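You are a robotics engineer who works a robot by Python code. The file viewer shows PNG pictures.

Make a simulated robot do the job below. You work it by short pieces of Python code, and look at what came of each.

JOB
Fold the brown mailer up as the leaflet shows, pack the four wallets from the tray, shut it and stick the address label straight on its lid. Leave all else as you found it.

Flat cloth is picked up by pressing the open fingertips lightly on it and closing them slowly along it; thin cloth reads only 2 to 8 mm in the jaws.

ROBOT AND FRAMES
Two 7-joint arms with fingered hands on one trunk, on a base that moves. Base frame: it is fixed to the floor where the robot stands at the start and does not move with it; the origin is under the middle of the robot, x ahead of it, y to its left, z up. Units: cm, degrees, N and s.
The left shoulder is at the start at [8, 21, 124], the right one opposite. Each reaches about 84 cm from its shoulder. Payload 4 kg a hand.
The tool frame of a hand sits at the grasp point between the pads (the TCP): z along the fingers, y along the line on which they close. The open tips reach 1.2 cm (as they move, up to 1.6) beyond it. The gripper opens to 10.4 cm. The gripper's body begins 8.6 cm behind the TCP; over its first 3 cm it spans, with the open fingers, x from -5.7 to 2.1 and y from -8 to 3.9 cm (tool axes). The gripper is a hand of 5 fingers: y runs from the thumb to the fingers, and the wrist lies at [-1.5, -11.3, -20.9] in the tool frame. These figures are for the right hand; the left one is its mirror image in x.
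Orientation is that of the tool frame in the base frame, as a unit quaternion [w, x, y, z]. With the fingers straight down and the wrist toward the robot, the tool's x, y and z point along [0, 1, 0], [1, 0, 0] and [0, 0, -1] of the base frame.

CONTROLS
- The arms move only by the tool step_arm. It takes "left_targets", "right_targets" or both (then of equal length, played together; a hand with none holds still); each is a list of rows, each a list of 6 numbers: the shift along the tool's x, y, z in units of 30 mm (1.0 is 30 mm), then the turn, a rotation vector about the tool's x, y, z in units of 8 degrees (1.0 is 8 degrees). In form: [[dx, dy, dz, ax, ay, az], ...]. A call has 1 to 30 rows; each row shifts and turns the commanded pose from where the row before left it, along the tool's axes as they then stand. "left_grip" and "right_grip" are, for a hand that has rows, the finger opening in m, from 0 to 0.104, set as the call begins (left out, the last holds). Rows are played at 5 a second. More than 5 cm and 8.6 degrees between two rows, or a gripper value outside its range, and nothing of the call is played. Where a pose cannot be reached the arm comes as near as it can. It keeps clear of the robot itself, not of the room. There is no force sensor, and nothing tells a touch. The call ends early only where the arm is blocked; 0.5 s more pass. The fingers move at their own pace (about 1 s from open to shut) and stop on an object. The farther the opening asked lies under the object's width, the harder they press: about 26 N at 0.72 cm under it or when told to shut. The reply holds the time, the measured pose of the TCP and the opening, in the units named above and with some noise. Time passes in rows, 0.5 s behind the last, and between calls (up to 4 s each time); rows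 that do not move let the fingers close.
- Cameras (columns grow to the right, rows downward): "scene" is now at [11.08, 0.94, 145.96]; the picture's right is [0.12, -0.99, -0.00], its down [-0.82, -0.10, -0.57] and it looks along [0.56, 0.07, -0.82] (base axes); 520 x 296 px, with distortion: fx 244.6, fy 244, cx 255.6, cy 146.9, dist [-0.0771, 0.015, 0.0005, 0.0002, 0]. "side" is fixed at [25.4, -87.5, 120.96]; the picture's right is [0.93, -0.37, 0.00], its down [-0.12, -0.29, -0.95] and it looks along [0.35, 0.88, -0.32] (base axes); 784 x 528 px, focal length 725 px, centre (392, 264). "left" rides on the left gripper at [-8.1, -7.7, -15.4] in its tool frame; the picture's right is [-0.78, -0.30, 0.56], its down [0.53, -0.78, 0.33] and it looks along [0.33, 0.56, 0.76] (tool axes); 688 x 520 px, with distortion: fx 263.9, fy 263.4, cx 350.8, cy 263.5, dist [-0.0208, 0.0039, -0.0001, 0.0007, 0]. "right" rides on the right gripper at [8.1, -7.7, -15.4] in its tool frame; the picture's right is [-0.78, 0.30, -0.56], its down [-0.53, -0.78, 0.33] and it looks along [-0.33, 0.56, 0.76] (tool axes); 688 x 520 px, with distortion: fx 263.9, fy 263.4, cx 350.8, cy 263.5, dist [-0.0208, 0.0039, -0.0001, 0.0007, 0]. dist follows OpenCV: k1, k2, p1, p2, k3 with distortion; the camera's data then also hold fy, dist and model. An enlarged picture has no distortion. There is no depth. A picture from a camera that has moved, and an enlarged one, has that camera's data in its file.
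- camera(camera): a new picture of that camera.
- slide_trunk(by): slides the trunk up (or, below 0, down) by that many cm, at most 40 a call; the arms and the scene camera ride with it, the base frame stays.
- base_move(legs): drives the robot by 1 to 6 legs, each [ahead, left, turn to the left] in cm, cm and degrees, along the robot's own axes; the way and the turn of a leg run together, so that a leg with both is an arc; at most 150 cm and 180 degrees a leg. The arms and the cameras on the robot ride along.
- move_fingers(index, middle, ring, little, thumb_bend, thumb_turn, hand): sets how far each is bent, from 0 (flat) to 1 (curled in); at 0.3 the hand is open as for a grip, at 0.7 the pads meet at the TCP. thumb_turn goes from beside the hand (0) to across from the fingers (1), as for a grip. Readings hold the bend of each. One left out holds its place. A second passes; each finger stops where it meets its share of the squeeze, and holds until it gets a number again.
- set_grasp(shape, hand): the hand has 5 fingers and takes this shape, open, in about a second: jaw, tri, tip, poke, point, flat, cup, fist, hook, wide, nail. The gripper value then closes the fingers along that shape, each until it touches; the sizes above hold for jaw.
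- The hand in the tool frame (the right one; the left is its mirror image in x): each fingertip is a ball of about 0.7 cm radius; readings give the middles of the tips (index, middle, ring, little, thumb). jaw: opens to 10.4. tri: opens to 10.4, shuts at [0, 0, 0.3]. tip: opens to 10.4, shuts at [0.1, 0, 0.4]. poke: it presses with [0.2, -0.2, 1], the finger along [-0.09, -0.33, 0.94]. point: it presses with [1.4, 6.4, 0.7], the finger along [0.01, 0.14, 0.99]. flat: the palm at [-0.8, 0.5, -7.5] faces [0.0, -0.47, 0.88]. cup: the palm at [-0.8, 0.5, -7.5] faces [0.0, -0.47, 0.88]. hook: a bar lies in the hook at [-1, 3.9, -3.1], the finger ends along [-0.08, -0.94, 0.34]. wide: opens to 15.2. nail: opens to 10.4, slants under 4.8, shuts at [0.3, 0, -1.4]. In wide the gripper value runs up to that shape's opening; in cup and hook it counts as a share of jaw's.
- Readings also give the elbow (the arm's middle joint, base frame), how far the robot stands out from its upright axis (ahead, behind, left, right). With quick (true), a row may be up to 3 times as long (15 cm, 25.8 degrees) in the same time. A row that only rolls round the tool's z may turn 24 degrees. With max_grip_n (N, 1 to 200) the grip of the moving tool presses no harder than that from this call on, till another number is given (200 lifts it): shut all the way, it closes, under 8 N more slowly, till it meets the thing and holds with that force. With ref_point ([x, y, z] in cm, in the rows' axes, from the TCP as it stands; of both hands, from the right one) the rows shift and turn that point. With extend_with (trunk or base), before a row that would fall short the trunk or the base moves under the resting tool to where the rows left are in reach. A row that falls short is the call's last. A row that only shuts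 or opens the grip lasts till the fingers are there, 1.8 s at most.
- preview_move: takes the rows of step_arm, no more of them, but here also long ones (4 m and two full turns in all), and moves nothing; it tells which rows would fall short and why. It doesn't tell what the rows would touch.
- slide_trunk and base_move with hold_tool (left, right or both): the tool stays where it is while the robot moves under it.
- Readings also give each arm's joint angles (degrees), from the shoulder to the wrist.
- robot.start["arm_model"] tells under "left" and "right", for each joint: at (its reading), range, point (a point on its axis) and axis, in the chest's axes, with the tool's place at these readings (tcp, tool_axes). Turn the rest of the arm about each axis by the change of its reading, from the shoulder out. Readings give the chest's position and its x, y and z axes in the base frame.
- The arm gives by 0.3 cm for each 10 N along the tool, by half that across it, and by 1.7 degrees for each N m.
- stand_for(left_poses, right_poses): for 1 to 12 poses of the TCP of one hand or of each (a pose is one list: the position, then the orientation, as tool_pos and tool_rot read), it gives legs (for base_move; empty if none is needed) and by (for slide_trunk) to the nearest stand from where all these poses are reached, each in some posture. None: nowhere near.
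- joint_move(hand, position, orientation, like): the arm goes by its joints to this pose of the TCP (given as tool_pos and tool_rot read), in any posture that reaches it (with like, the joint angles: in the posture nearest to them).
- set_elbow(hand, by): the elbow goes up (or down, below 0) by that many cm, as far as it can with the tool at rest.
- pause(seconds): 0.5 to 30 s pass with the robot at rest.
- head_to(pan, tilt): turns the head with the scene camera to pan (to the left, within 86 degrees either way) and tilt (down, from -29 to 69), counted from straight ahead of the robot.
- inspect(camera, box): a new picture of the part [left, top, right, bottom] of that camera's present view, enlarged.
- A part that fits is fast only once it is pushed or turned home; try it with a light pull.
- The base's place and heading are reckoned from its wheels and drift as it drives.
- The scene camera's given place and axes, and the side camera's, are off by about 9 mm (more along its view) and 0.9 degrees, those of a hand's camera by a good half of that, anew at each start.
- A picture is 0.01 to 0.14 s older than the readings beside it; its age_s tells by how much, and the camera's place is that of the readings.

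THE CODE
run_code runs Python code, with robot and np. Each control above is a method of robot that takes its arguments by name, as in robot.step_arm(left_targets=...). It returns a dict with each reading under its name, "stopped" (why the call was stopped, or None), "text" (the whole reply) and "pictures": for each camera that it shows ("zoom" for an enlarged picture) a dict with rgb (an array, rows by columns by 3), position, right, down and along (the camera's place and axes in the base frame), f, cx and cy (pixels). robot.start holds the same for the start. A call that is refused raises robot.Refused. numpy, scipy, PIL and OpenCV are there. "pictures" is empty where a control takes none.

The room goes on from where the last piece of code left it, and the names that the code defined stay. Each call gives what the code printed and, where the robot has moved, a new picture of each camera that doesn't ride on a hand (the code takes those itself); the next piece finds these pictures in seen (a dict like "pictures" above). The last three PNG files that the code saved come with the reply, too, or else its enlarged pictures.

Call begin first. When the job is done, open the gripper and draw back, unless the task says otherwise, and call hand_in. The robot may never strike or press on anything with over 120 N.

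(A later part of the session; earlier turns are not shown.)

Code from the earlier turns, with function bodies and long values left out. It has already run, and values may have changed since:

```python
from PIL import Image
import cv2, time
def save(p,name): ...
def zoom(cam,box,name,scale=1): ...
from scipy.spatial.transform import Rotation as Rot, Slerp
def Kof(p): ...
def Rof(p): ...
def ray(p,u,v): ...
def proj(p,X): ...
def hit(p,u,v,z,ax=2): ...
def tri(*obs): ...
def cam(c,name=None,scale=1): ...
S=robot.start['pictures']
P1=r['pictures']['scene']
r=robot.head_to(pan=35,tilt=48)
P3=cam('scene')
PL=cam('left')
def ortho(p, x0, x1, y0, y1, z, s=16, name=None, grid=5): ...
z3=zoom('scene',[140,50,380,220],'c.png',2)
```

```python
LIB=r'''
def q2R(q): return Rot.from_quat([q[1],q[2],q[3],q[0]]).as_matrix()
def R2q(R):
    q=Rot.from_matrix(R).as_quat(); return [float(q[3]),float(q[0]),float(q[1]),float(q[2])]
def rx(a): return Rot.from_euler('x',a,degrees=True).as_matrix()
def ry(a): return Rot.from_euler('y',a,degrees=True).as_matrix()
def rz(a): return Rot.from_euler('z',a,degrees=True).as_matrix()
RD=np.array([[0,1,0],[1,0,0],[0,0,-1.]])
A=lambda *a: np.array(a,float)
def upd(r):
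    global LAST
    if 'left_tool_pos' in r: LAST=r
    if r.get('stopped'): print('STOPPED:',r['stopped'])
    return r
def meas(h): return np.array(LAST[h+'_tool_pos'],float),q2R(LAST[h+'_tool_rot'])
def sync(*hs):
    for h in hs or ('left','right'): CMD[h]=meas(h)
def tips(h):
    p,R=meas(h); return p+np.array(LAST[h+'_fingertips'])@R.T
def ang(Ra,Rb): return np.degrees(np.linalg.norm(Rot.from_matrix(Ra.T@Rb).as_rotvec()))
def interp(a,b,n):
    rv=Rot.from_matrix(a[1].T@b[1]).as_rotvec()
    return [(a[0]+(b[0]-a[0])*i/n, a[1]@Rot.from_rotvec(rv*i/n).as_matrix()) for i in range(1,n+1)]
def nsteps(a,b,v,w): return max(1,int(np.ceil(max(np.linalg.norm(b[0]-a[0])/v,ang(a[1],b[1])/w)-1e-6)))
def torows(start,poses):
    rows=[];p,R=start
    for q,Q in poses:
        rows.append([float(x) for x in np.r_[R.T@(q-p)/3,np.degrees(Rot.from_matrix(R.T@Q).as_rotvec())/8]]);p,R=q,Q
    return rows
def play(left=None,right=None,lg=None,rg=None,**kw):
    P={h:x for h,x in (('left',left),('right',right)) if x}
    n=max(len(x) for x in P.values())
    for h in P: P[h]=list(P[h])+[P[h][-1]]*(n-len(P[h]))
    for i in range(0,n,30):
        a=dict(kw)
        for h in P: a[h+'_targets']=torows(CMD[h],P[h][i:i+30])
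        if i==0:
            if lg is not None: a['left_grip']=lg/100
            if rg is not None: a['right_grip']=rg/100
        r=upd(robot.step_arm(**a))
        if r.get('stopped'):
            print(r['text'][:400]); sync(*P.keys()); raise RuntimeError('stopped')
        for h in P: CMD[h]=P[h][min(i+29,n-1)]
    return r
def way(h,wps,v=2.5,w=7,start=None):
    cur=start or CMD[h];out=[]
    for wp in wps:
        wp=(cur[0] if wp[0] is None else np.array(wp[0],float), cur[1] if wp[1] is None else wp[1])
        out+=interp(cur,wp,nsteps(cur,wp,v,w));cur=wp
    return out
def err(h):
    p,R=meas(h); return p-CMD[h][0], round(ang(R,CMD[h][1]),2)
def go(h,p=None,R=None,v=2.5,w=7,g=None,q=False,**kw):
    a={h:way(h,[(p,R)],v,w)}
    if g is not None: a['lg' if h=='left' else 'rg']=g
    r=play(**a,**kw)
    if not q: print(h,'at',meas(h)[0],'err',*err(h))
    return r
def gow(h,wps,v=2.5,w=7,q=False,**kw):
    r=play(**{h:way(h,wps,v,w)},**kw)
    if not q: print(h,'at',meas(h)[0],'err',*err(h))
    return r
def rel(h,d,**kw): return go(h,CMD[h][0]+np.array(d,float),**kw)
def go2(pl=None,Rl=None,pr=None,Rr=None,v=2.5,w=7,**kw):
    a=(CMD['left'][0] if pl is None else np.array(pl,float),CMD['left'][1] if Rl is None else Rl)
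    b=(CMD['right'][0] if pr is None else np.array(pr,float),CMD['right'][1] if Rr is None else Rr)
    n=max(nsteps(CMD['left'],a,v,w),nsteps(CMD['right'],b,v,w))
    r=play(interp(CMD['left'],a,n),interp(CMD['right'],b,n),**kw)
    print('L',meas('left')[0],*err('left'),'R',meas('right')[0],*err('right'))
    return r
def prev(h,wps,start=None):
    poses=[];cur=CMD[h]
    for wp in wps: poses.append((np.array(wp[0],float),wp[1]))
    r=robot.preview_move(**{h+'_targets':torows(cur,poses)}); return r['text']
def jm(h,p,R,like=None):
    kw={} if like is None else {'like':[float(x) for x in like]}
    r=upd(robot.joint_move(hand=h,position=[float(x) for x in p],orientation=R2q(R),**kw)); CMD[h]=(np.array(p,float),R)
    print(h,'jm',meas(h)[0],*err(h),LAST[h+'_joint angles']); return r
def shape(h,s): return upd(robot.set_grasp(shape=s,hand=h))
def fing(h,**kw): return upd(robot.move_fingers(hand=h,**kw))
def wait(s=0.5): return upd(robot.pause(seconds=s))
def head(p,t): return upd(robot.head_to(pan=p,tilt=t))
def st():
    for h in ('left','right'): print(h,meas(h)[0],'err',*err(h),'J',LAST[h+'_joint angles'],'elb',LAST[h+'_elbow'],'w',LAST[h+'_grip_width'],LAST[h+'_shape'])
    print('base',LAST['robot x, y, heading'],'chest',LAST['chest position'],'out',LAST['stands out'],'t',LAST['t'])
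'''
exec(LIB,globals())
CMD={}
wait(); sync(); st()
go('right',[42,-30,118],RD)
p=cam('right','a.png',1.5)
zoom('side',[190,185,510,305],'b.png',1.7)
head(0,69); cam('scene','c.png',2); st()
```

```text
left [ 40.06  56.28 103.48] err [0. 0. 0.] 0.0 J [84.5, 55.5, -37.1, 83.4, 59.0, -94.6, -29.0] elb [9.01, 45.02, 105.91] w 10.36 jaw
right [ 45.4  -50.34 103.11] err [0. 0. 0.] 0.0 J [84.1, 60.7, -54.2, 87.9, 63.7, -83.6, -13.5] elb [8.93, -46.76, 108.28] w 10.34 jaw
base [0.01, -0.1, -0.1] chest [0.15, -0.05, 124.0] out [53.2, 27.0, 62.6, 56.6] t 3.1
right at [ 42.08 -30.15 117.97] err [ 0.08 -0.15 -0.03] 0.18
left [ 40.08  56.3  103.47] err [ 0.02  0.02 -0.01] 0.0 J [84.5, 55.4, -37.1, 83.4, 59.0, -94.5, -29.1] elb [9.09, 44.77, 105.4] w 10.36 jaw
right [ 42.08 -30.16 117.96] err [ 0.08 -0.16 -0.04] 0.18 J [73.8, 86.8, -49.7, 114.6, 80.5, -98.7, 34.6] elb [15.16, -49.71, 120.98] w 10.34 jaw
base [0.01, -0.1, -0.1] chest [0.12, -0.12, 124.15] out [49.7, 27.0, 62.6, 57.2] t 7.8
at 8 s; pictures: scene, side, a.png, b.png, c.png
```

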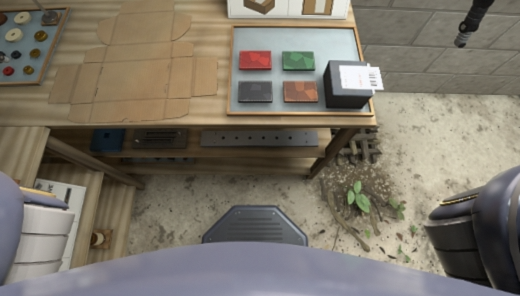

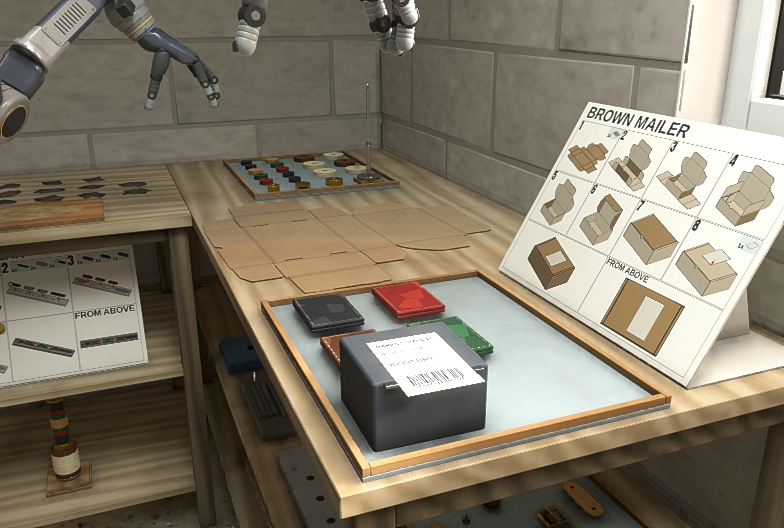

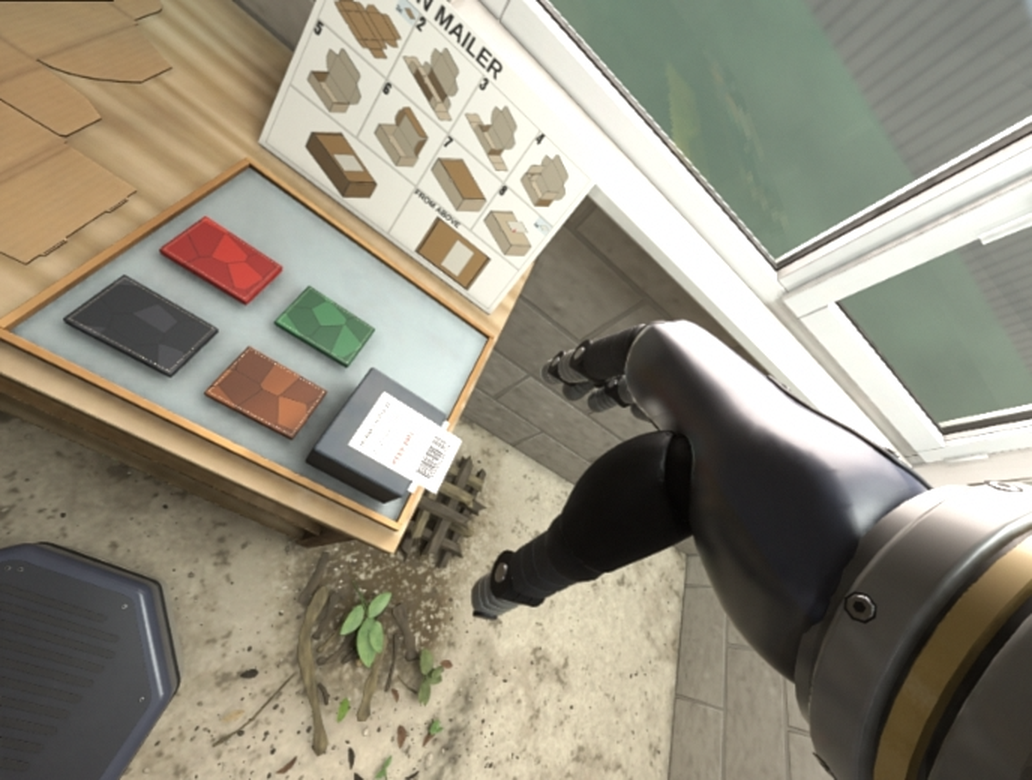

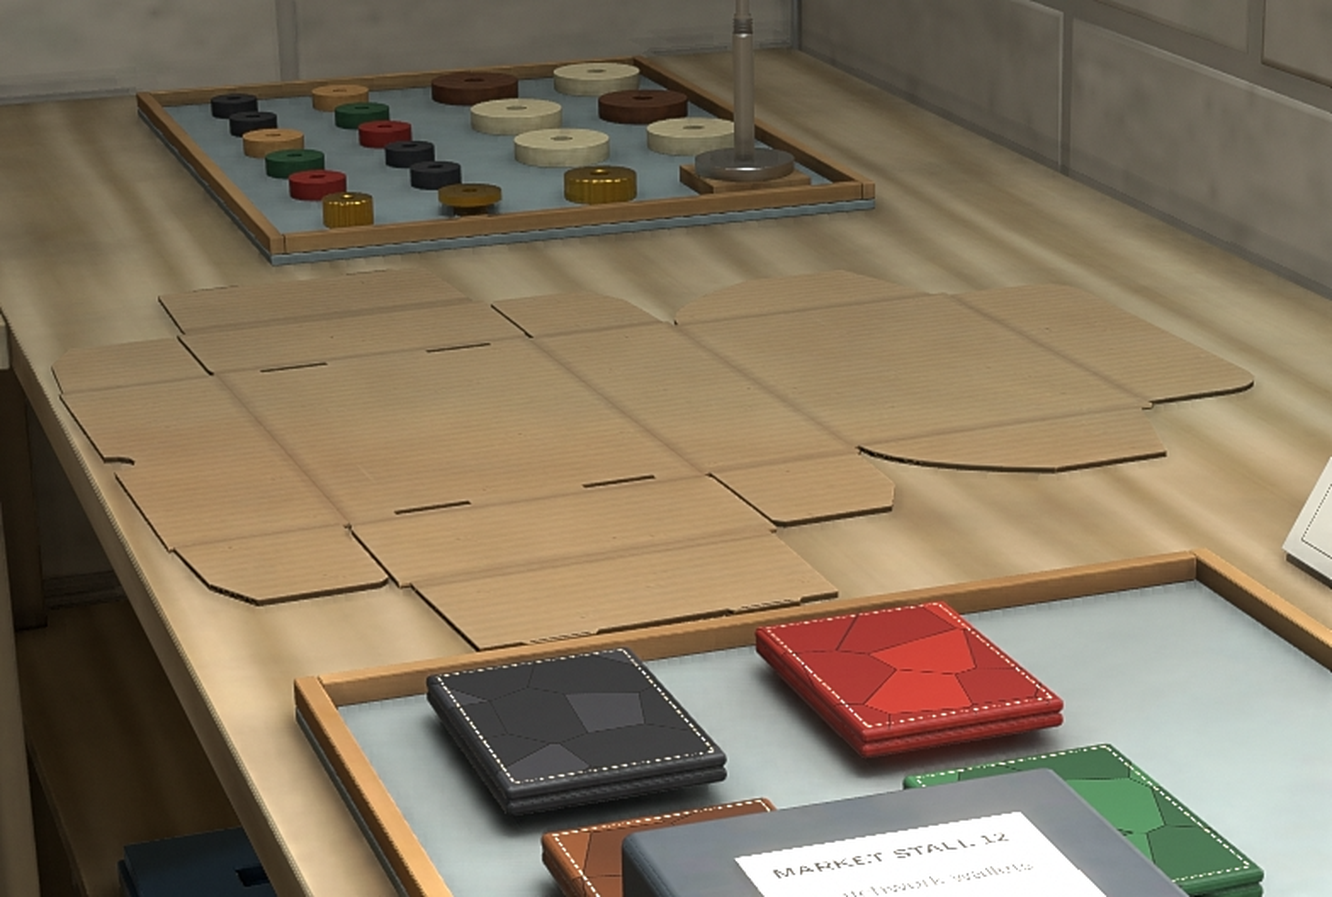

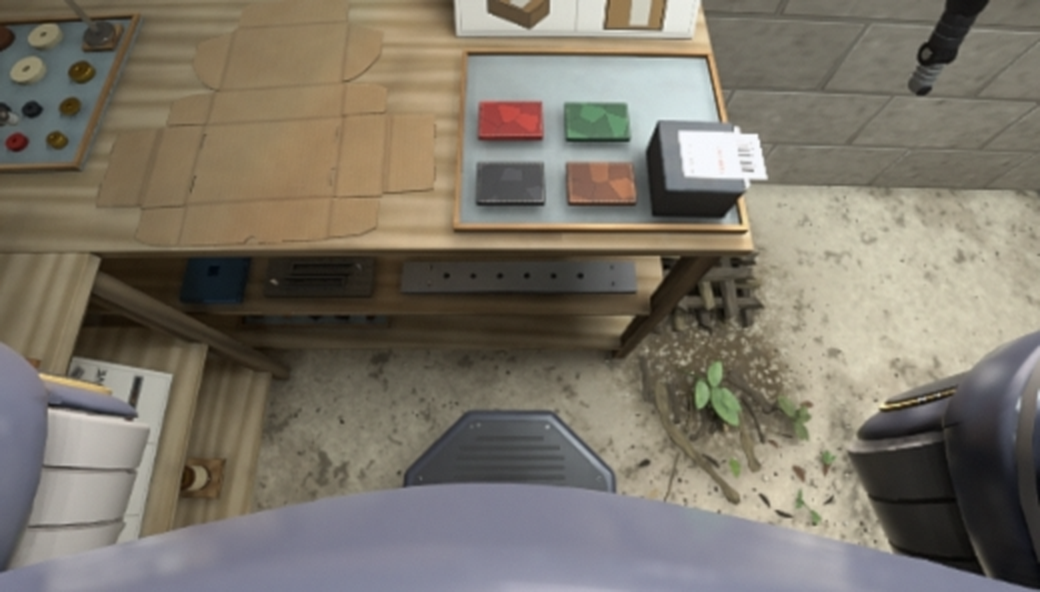

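```python
go('left',[42,30,118],RD)
r=upd(robot.base_move(legs=[[4,28,0]])); wait(); sync(); st()
head(10,60); cam('scene','a.png',2); cam('left','b.png',1.5); cam('right','c.png',1.5);
```

```text
left at [ 42.1   30.09 118.18] err [0.1  0.09 0.18] 0.11
left [ 46.13  58.11 118.16] err [0. 0. 0.] 0.0 J [73.1, 86.2, -49.3, 114.9, 79.8, -99.5, 34.9] elb [19.39, 78.44, 120.68] w 10.36 jaw
right [ 46.09  -2.17 117.86] err [0. 0. 0.] 0.0 J [73.9, 86.6, -49.9, 114.8, 80.3, -98.6, 34.6] elb [18.9, -21.98, 121.21] w 10.34 jaw
base [4.36, 28.17, 0.1] chest [4.34, 27.96, 124.23] out [49.7, 27.0, 57.2, 57.3] t 13.6
at 15 s; pictures: scene, side, a.png, b.png, c.png
```

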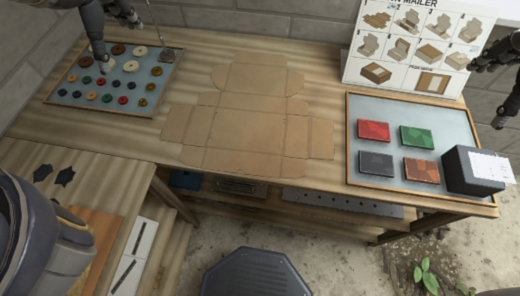

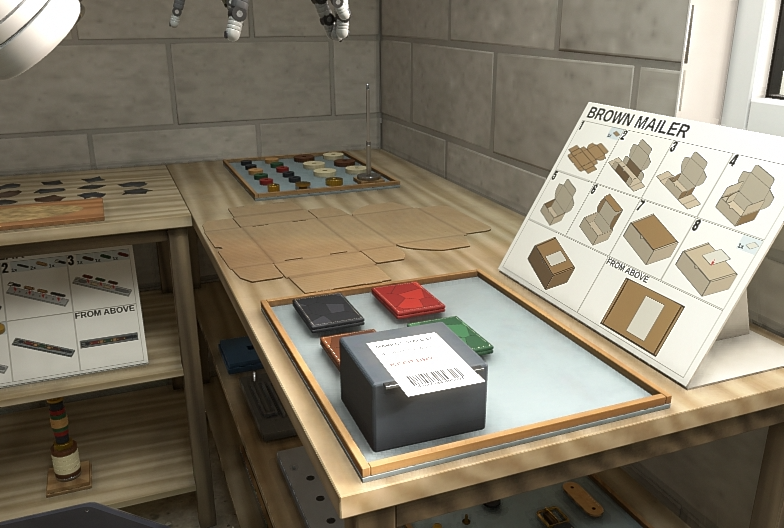

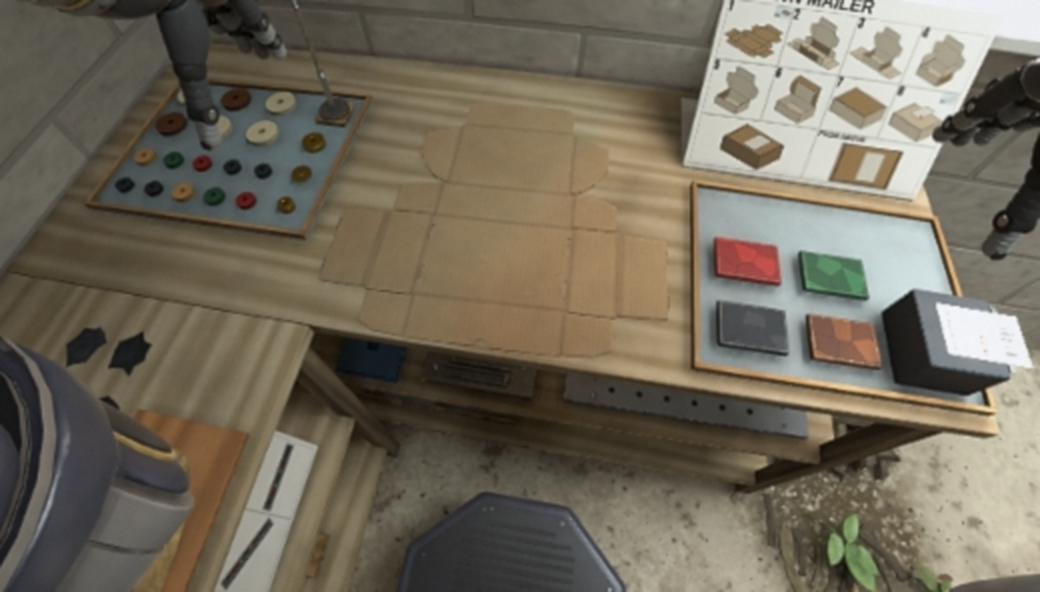

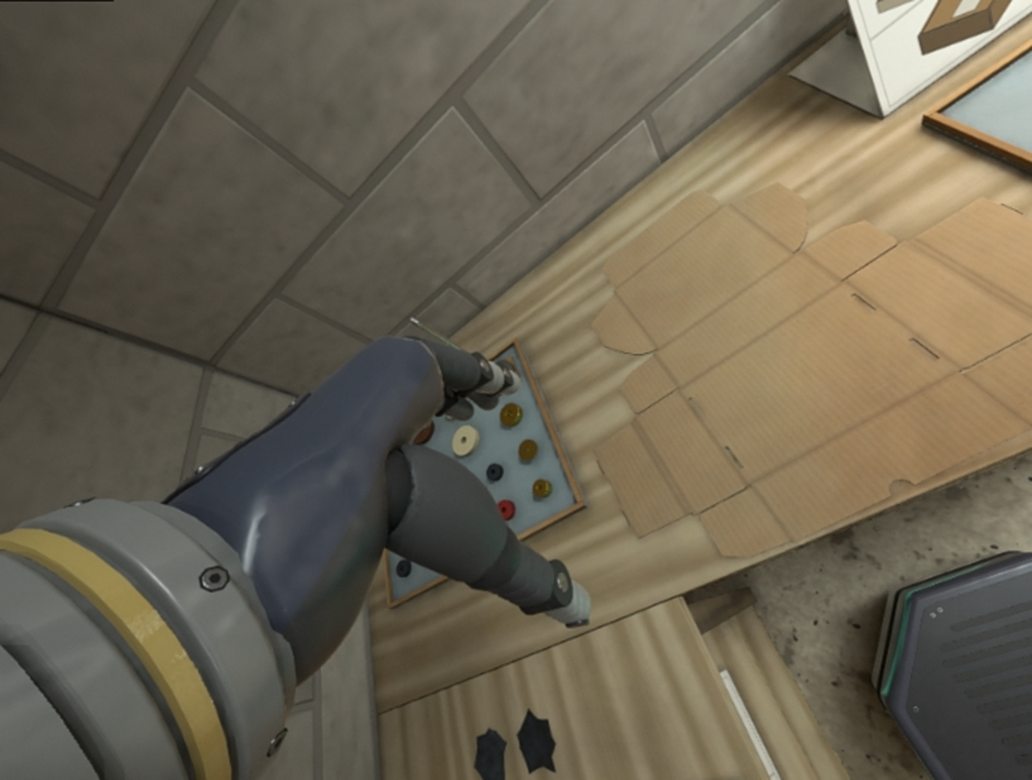

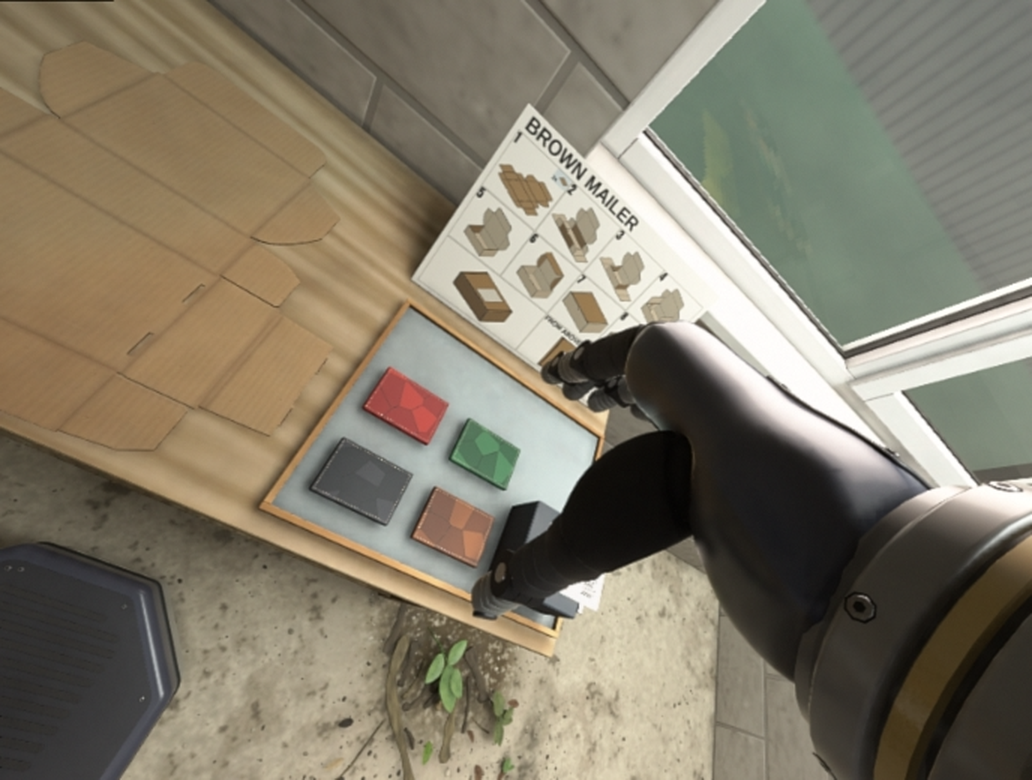

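```python
CAL=[]
def grab(c):
    wait(0.5); p=cam(c); p['cam']=c; CAL.append(p); return p
grab('left');grab('right')
for pt in [(10,60),(-20,50),(30,50),(0,45),(20,68)]:
    head(*pt); grab('scene')
head(10,58)
grab('side')
for p,R in [([52,55,102],rz(-20)@RD),([52,42,100],rz(-55)@RD),([48,45,100],rz(-35)@ry(15)@RD),([55,45,105],rz(10)@ry(10)@RD),([60,40,100],rz(-70)@rx(10)@RD)]:
    print(prev('left',[(p,R)])[:150])
    try:
        go('left',p,R); grab('left')
    except RuntimeError as e: print(e)
go('left',[46,62,112],RD)
for p,R in [([52,15,102],rz(20)@RD),([52,30,100],rz(55)@RD),([48,25,100],rz(35)@ry(15)@RD),([55,22,105],rz(-10)@ry(10)@RD),([60,32,100],rz(70)@rx(-10)@RD)]:
    print(prev('right',[(p,R)])[:150])
    try:
        go('right',p,R); grab('right')
    except RuntimeError as e: print(e)
go('right',[46,5,112],RD)
st()
ims=[cv2.resize(p['rgb'].astype(np.uint8),(344,260)) for p in CAL if p['cam'] in('left','right')]
Image.fromarray(np.vstack([np.hstack(ims[i:i+4]) for i in range(0,len(ims)-3,4)])).save('a.png')
```

```text
every row is in reach
left fingertips at the last pose, as now bent (base frame): [[57.1, 52.4, 101.7], [57.8, 53.9, 101.6], [58.5, 55.5, 102.0], [58.
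left at [ 51.79  54.97 102.03] err [-0.21 -0.03  0.03] 0.17
every row is in reach
left fingertips at the last pose, as now bent (base frame): [[54.7, 36.8, 99.7], [56.1, 37.7, 99.6], [57.6, 38.6, 100.0], [58.6,
left at [ 51.85  41.86 100.01] err [-0.15 -0.14  0.01] 0.25
every row is in reach
left fingertips at the last pose, as now bent (base frame): [[52.0, 41.2, 98.2], [53.1, 42.6, 98.1], [54.2, 43.9, 98.5], [55.2, 
left at [ 47.74  44.87 100.07] err [-0.26 -0.13  0.07] 0.22
every row is in reach
left fingertips at the last pose, as now bent (base frame): [[60.5, 45.3, 103.7], [60.3, 47.0, 103.6], [60.2, 48.7, 104.0], [60.
left at [ 54.72  44.72 105.11] err [-0.28 -0.28  0.11] 0.25
every row is in reach
left fingertips at the last pose, as now bent (base frame): [[61.3, 34.3, 99.6], [63.0, 34.7, 99.8], [64.5, 35.2, 100.5], [65.5,
left at [ 59.9   39.86 100.01] err [-0.1  -0.14  0.01] 0.28
left at [ 45.89  61.87 111.95] err [-0.11 -0.13 -0.05] 0.11
every row is in reach
right fingertips at the last pose, as now bent (base frame): [[57.2, 17.7, 101.9], [57.9, 16.1, 101.8], [58.5, 14.5, 102.2], [58
right at [ 51.96  15.14 102.11] err [-0.04  0.14  0.11] 0.11
every row is in reach
right fingertips at the last pose, as now bent (base frame): [[54.8, 35.2, 99.8], [56.2, 34.3, 99.7], [57.6, 33.4, 100.1], [58.7
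right at [ 51.96  30.06 100.15] err [-0.04  0.06  0.15] 0.23
every row is in reach
right fingertips at the last pose, as now bent (base frame): [[52.1, 28.8, 98.3], [53.1, 27.4, 98.2], [54.2, 26.1, 98.6], [55.3,
right at [47.92 25.11 99.97] err [-0.08  0.11 -0.03] 0.31
every row is in reach
right fingertips at the last pose, as now bent (base frame): [[60.6, 21.7, 103.8], [60.4, 20.0, 103.7], [60.2, 18.4, 104.1], [60
right at [ 55.07  22.25 105.09] err [0.07 0.25 0.09] 0.26
every row is in reach
right fingertips at the last pose, as now bent (base frame): [[61.4, 37.8, 99.7], [63.0, 37.3, 99.9], [64.5, 36.7, 100.6], [65.6
right at [59.95 32.3  99.96] err [-0.05  0.3  -0.04] 0.03
right at [ 46.09   5.28 112.02] err [0.09 0.28 0.02] 0.2
left [ 45.93  61.88 112.16] err [-0.07 -0.12  0.16] 0.0 J [83.9, 78.3, -60.0, 117.2, 74.8, -89.0, 25.8] elb [13.65, 78.11, 117.39] w 10.35 jaw
right [ 46.09   5.28 112.02] err [0.09 0.28 0.02] 0.2 J [66.5, 84.4, -62.8, 124.8, 70.2, -93.8, 51.2] elb [22.25, -20.95, 120.43] w 10.38 jaw
base [4.36, 28.16, 0.1] chest [4.26, 28.12, 124.31] out [49.5, 27.0, 57.2, 56.2] t 58.4
at 58 s; pictures: scene, side, a.png
```

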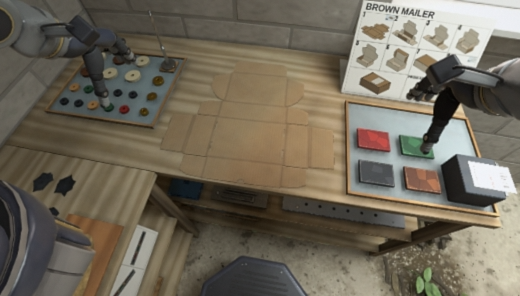

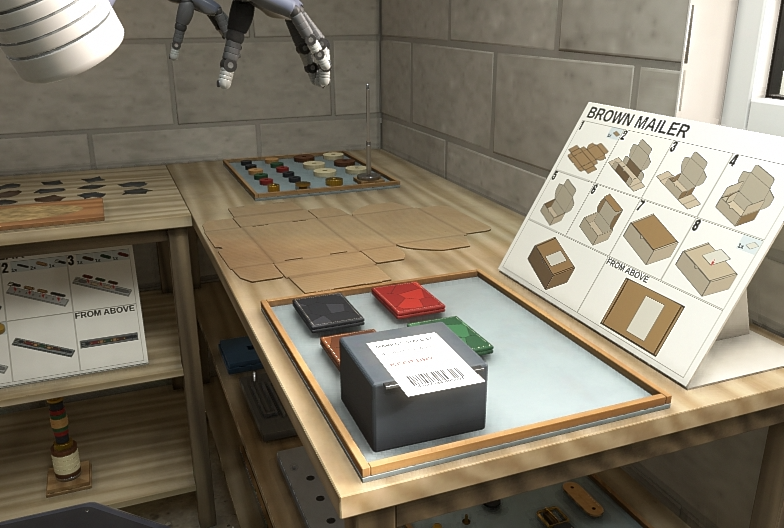

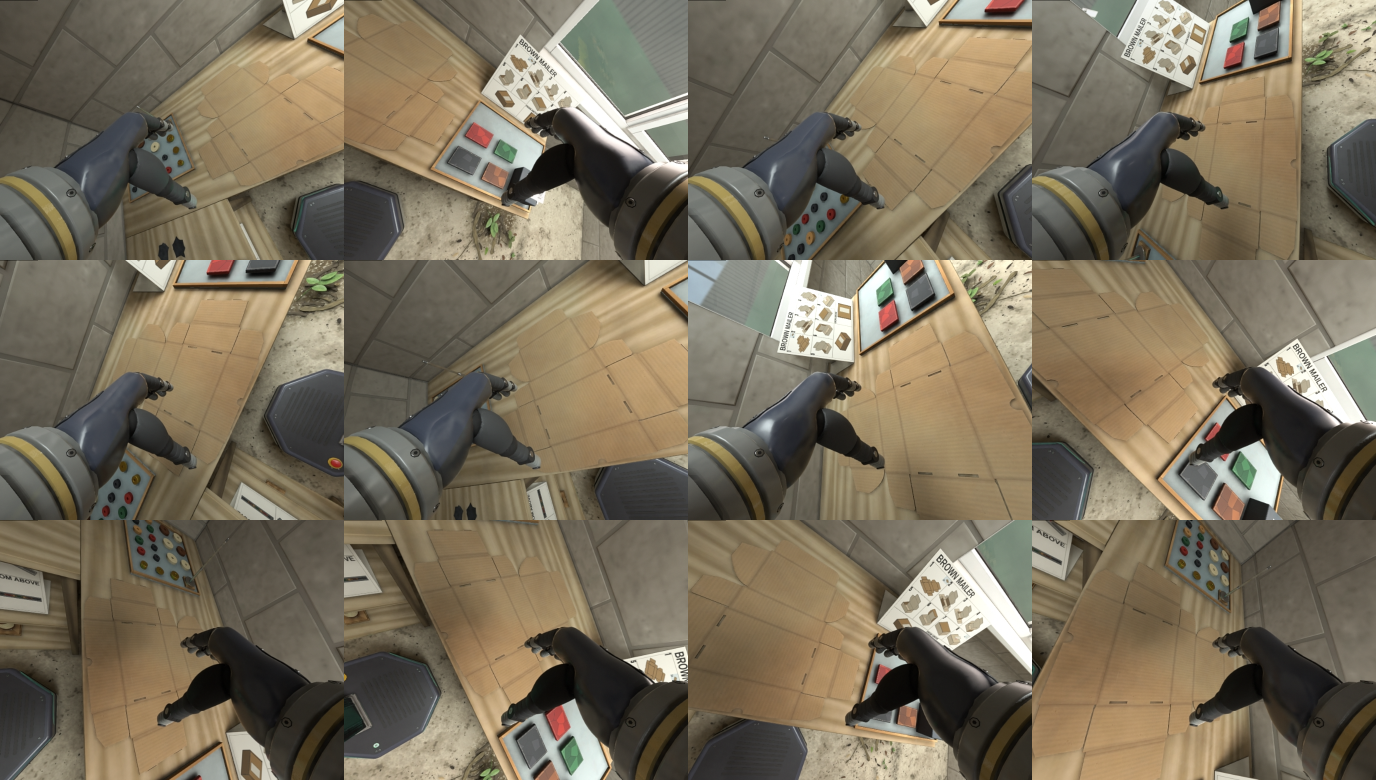

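```python
from scipy.optimize import least_squares
import itertools, pickle
sift=cv2.SIFT_create(contrastThreshold=0.012)
def handmask(p):
    m=np.full(p['rgb'].shape[:2],255,np.uint8)
    if p['cam']=='left': cv2.fillPoly(m,[np.array([[0,320],[120,300],[250,210],[355,225],[355,290],[405,380],[400,430],[260,390],[215,520],[0,520]])],0)
    if p['cam']=='right': cv2.fillPoly(m,[np.array([[688,300],[590,290],[460,200],[350,220],[350,290],[300,380],[305,425],[460,380],[510,520],[688,520]])],0)
    return m
def feats(p):
    g=cv2.cvtColor(p['rgb'].astype(np.uint8),cv2.COLOR_RGB2GRAY); m=handmask(p); out=[]
    for (x0,x1,y0,y1,z,s) in [(30,100,-40,105,82,9),(-40,60,-70,90,0,3)]:
        xs=np.arange(x1,x0,-1/s); ys=np.arange(y1,y0,-1/s); X,Y=np.meshgrid(xs,ys,indexing='ij')
        P=np.stack([X.ravel(),Y.ravel(),np.full(X.size,z)],1)
        c=(P-p['position'])@Rof(p); ok=((c[:,2]>0)&(np.hypot(c[:,0],c[:,1])<1.75*c[:,2])).reshape(X.shape)
        uv=proj(p,P).reshape(X.shape+(2,)).astype(np.float32); uv[~ok]=-10
        im=cv2.remap(g,uv[...,0],uv[...,1],cv2.INTER_CUBIC); mm=cv2.erode(cv2.remap(m,uv[...,0],uv[...,1],cv2.INTER_NEAREST),np.ones((9,9)))
        kp=sift.detect(im,mm)
        for k in kp: k.angle=0
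        kp,d=sift.compute(im,kp)
        if d is None: out.append(None); continue
        pt=np.array([k.pt for k in kp]); W=np.stack([x1-pt[:,1]/s,y1-pt[:,0]/s,np.full(len(pt),z)],1)
        out.append((W,proj(p,W),d,np.array([k.size for k in kp])))
    return out
t0=time.time(); F=[feats(p) for p in CAL]; print(time.time()-t0,[ (p['cam'],[0 if x is None else len(x[0]) for x in f]) for p,f in zip(CAL,F)])
M=[]
bf=cv2.BFMatcher()
for i,j in itertools.combinations(range(len(CAL)),2):
    for k,tol in ((0,5),(1,8)):
        a,b=F[i][k],F[j][k]
        if a is None or b is None: continue
        D=np.linalg.norm(a[0][:,None]-b[0][None],axis=2)
        DD=np.sqrt(np.maximum((a[2]**2).sum(1)[:,None]+(b[2]**2).sum(1)[None]-2*a[2]@b[2].T,0)); DD[D>tol]=1e4
        jj=DD.argmin(1); ii=DD.argmin(0)
        for u,v in enumerate(jj):
            if ii[v]==u and DD[u,v]<200 and a[3][u]<14:
                row=DD[u].copy(); row[np.linalg.norm(b[0]-b[0][v],axis=1)<0.3]=1e4
                if DD[u,v]<0.7*row.min(): M.append((i,j,*a[1][u],*b[1][v],k))
M=np.array(M); print(len(M),(M[:,6]==0).sum())
```

```text
26.305697441101074 [('left', [1001, 342]), ('right', [1871, 862]), ('scene', [1337, 710]), ('scene', [1369, 510]), ('scene', [1027, 144]), ('scene', [1113, 62]), ('scene', [1332, 837]), ('side', [2575, 28]), ('left', [835, 262]), ('left', [1713, 857]), ('left', [1242, 877]), ('left', [703, 235]), ('left', [1069, 467]), ('right', [885, 362]), ('right', [841, 299]), ('right', [1233, 1060]), ('right', [1636, 725]), ('right', [732, 106])]
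15592 9342
at 58 s; pictures: none, as the robot has not moved
```

```python
names=['left','right','scene','side']
def corr(p,x):
    q=dict(p);R=Rof(p);U,_,Vt=np.linalg.svd(R);R=U@Vt
    q['position']=np.array(p['position'])+R@x[:3]; R2=R@Rot.from_rotvec(np.radians(x[3:6])).as_matrix()
    q['right'],q['down'],q['along']=R2[:,0],R2[:,1],R2[:,2]; return q
def camray(p,uv):
    if p.get('dist') is not None: xy=cv2.undistortPointsIter(uv.reshape(-1,1,2).astype(float),Kof(p),np.array(p['dist'],float),None,None,(cv2.TERM_CRITERIA_COUNT,50,0)).reshape(-1,2)
    else: xy=(uv-[p['cx'],p['cy']])/p['f']
    d=np.c_[xy,np.ones(len(xy))]; return d/np.linalg.norm(d,axis=1,keepdims=True)
I=M[:,0].astype(int);J=M[:,1].astype(int);da=np.zeros((len(M),3));db=da.copy()
for i,p in enumerate(CAL):
    if (I==i).any(): da[I==i]=camray(p,M[I==i,2:4])
    if (J==i).any(): db[J==i]=camray(p,M[J==i,4:6])
def geom(x):
    Q=[corr(corr(p,x[6*names.index(p['cam']):][:6]),x[24+6*i:][:6]) for i,p in enumerate(CAL)]
    O=np.array([q['position'] for q in Q]);RR=np.array([Rof(q) for q in Q])
    a=np.einsum('nij,nj->ni',RR[I],da);b=np.einsum('nij,nj->ni',RR[J],db);return O[I],a,O[J],b
def res(x,full=False):
    oa,a,ob,b=geom(x); w=oa-ob; ab=(a*b).sum(1); den=np.maximum(1-ab**2,1e-6)
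    s=(ab*(b*w).sum(1)-(a*w).sum(1))/den; t=((b*w).sum(1)-ab*(a*w).sum(1))/den
    X=(oa+a*s[:,None]+ob+b*t[:,None])/2
    n=np.cross(a,b); n/=np.linalg.norm(n,axis=1,keepdims=True)+1e-9
    z=np.where(M[:,6]==0,82,0); L=np.hypot((z-oa[:,2])/a[:,2],(z-ob[:,2])/b[:,2])
    e=(w*n).sum(1)/L*260
    # floor points: full 2D agreement on z=0
    Xa=oa+a*((0-oa[:,2])/a[:,2])[:,None];Xb=ob+b*((0-ob[:,2])/b[:,2])[:,None]
    if full: return e,X,np.degrees(np.arccos(ab))
    pri=np.r_[x[:24]/np.tile([.4,.4,.5,.5,.5,.5],4)*0.7,x[24:]/np.tile([.04,.04,.04,.06,.06,.06],len(CAL))*1.5]
    e=e/0.5; e=np.sign(e)*np.sqrt(np.log1p(e**2))*0.6
    return np.r_[e,pri]
x0=np.zeros(24+6*len(CAL))
e,X,an=res(x0,True); print('before',np.median(abs(e)))
t0=time.time(); sol=least_squares(res,x0,max_nfev=30); e,X,an=res(sol.x,True); print('after',np.median(abs(e)),time.time()-t0)
print(sol.x[:24].reshape(4,6)); print(np.abs(sol.x[24:].reshape(-1,6)).max(0))
ok=(abs(e)<0.7)&(an>15)
sel=ok&(M[:,6]==0)&(X[:,0]>48)&(X[:,0]<63)&(X[:,1]>27)&(X[:,1]<52); print('base z',np.percentile(X[sel,2],[25,50,75]),sel.sum())
sel=ok&(M[:,6]==1); print('floor z',np.percentile(X[sel,2],[25,50,75]) if sel.any() else None,sel.sum())
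CORR={n:sol.x[6*i:6*i+6] for i,n in enumerate(names)}
for n in names: print(n,sum((np.array([CAL[i]['cam']==n for i in I])|np.array([CAL[j]['cam']==n for j in J]))&(abs(e)<1)))
```

```text
before 0.918546773193295
after 0.1218935226430706 21.567715883255005
[[-0.15 -0.62 -1.02  0.2  -0.1  -0.08]
 [-0.27 -0.15 -0.73 -0.36  0.04 -0.25]
 [ 0.6  -0.38  0.63 -0.73 -0.06 -0.09]
 [ 0.02 -0.01  0.4  -0.99 -0.28  0.11]]
[0.06 0.05 0.03 0.08 0.06 0.08]
base z [80.4  80.5  80.61] 374
floor z [-0.03  0.11  0.27] 709
left 8077
right 7573
scene 6055
side 202
at 58 s; pictures: none, as the robot has not moved
```

```python
def _sv(p,name,scale):
    im=Image.fromarray(p['rgb'].astype(np.uint8))
    if scale!=1: im=im.resize((int(im.width*scale),int(im.height*scale)),Image.LANCZOS)
    im.save(name)
BASEC={}
def cam(c,name=None,scale=1.5):
    p0=robot.camera(camera=c)['pictures'][c]; p=corr(p0,CORR[c]); p['cam']=c; p['raw']={k:p0[k] for k in('position','right','down','along')}
    if name: _sv(p,name,scale)
    return p
def zoom(c,box,name=None,scale=1.5):
    full=cam(c)
    p=dict(robot.inspect(camera=c,box=[int(round(b)) for b in box])['pictures']['zoom'])
    D=Rof(full)@Rof(full['raw']).T
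    p['position']=np.array(p['position'])+full['position']-full['raw']['position']
    for k in('right','down','along'): p[k]=D@np.array(p[k])
    p['cam']=c
    if name: _sv(p,name,scale)
    return p
def look(c,X,half,name=None,scale=1.5):
    # enlarged picture around world point X, half = half-width in cm
    p=cam(c); u,v=proj(p,X)[0]; H,W=p['rgb'].shape[:2]
    d=np.dot(np.array(X)-p['position'],p['along']); hw=max(half/d*p['f'],W/12.); hh=hw*H/W
    hw=min(hw,W/2-1);hh=min(hh,H/2-1)
    u=np.clip(u,hw,W-hw);v=np.clip(v,hh,H-hh)
    return zoom(c,[u-hw,v-hh,u+hw,v+hh],name,scale)
CC=[corr(p,CORR[p['cam']]) for p in CAL]
ps=look('scene',[63,39,80.5],36,'c.png',2)
ortho(ps,38,96,7,70,80.5,name='a.png'); ortho(CC[8],38,96,7,70,80.5,name='b.png'); ortho(CC[17],38,96,7,70,80.5,name='c.png');
```

```text
at 58 s; pictures: a.png, b.png, c.png
```

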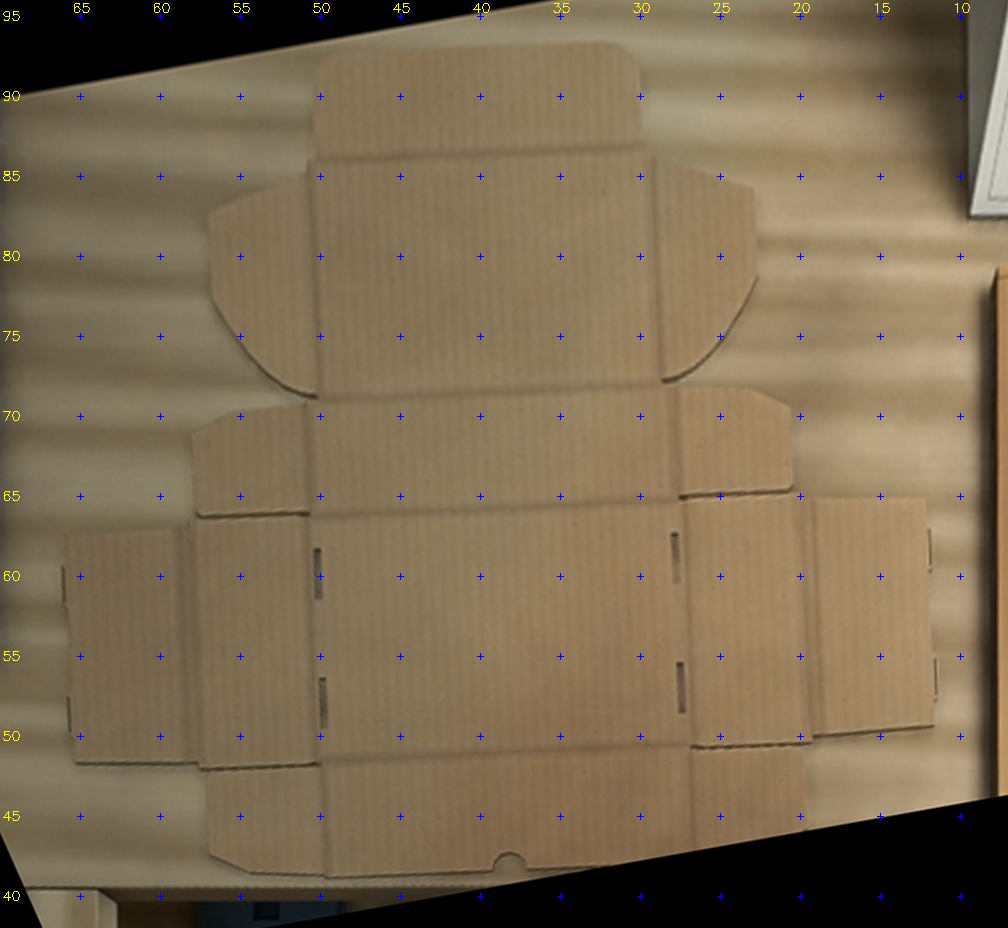

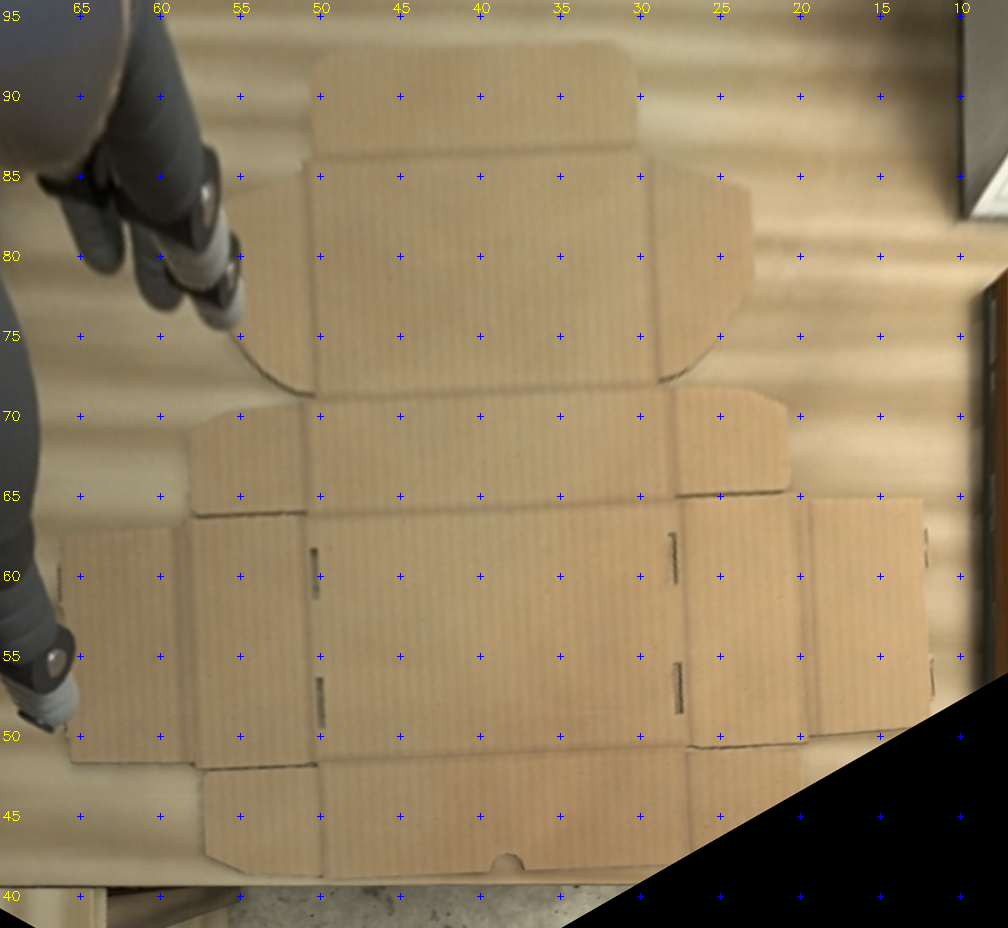

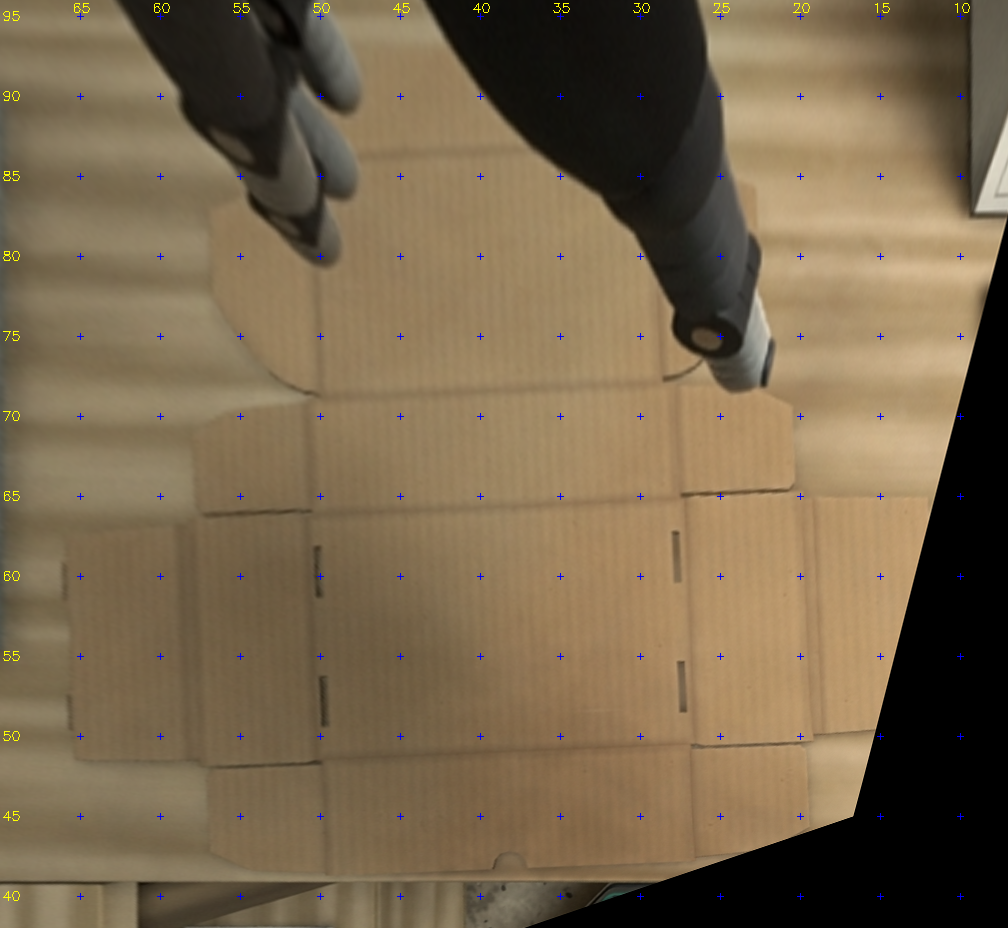

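```python
go('right',[50,0,102],RD)
SH={}
ims=[]
def handpic(h='right',half=14):
    p,R=meas(h); z=look('side',p+R@A(0,0,-5),half); return cv2.resize(z['rgb'].astype(np.uint8),(588,396))
def grip(h,g,n=1,**kw):
    return play(**{h:[CMD[h]]*n,('lg' if h=='left' else 'rg'):g},**kw)
def note(n):
    SH[n]=(LAST['right_bend'],np.array(LAST['right_fingertips'])); print(n,LAST['right_bend'],LAST['right_fingertips'],LAST['right_grip_width']); ims.append(handpic())
note('jaw')
grip('right',0); note('jaw0')
shape('right','nail'); note('nail')
grip('right',4); note('nail4')
grip('right',2); note('nail2')
grip('right',0); note('nail0')
for s in ['poke','point','flat','hook','wide','cup']:
    shape('right',s); note(s)
Image.fromarray(np.vstack([np.hstack(ims[0:2]),np.hstack(ims[2:4])])).save('a.png')
Image.fromarray(np.vstack([np.hstack(ims[4:6]),np.hstack(ims[6:8])])).save('b.png')
Image.fromarray(np.vstack([np.hstack(ims[8:10]),np.hstack(ims[10:12])])).save('c.png')
```

```text
right at [ 49.87   0.03 102.17] err [-0.13  0.03  0.17] 0.2
jaw [0.3, 0.3, 0.3, 0.3, 0.3, 0.97] [[0.61, 5.76, 0.32], [-1.05, 5.87, 0.37], [-2.82, 5.94, -0.03], [-4.33, 5.73, -1.92], [-0.03, -5.87, 0.14]] 10.38
jaw0 [0.7, 0.71, 0.71, 0.71, 0.7, 1.0] [[0.58, 0.21, 0.41], [-1.07, 0.2, 0.3], [-2.72, 0.41, 0.07], [-4.19, 0.51, -1.25], [-0.12, -0.71, 0.3]] 0.0
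nail [0.32, 0.92, 0.94, 0.94, 0.33, 0.98] [[0.05, 5.49, 0.27], [-0.95, -0.53, -4.6], [-2.52, -0.74, -5.26], [-3.58, -0.89, -5.82], [-0.05, -5.24, 0.38]] 9.55
nail4 [0.63, 0.93, 0.95, 0.96, 0.41, 1.0] [[0.1, 2.79, -1.31], [-0.83, -0.45, -4.69], [-2.43, -0.67, -5.49], [-3.68, -0.88, -6.19], [0.08, -2.73, -1.55]] 4.19
nail2 [0.73, 0.93, 0.95, 0.96, 0.5, 1.0] [[0.28, 1.51, -1.37], [-0.83, -0.45, -4.69], [-2.43, -0.67, -5.49], [-3.64, -0.76, -6.2], [0.21, -1.72, -1.48]] 1.83
nail0 [0.77, 0.93, 0.96, 0.96, 0.51, 1.0] [[0.46, 0.33, -1.48], [-0.86, -0.42, -4.83], [-2.53, -0.7, -5.56], [-3.54, -0.77, -6.23], [0.22, -0.76, -1.46]] 0.0
poke [0.67, 0.91, 0.93, 0.93, 1.0, 0.95] [[0.2, 0.56, 0.48], [-0.9, -0.26, -4.37], [-2.46, -0.68, -5.21], [-3.82, -0.79, -5.6], [1.05, -0.05, -3.63]] 0.0
point [0.28, 0.97, 0.98, 0.95, 1.0, 0.58] [[1.39, 6.38, 0.02], [-0.98, -0.78, -5.25], [-2.51, -0.97, -5.97], [-3.68, -1.07, -6.0], [1.83, 3.28, -2.86]] 0.0
flat [0.01, 0.06, 0.04, 0.14, 0.34, 0.18] [[1.27, 9.52, -2.32], [-1.05, 9.82, -1.18], [-3.33, 9.27, -1.94], [-5.77, 6.66, -2.85], [4.27, 5.58, -4.84]] 9.61
hook [0.56, 0.49, 0.55, 0.62, 0.34, 0.15] [[0.82, 3.57, -1.5], [-1.07, 4.12, -0.8], [-2.92, 3.44, -1.45], [-4.83, 2.63, -2.86], [4.88, 4.99, -4.22]] 4.0
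wide [0.17, 0.17, 0.16, 0.03, 0.0, 0.77] [[0.59, 8.03, -1.34], [-1.06, 8.11, -1.21], [-2.69, 8.0, -1.49], [-4.59, 7.46, -3.49], [0.88, -7.66, -0.88]] 12.82
cup [0.0, 0.0, 0.0, 0.0, 0.76, 0.27] [[1.92, 9.72, -2.72], [-1.01, 11.06, -2.35], [-3.78, 9.94, -2.51], [-6.1, 7.7, -3.94], [5.91, 3.33, -3.25]] 5.55
at 76 s; pictures: scene, side, a.png, b.png, c.png
```

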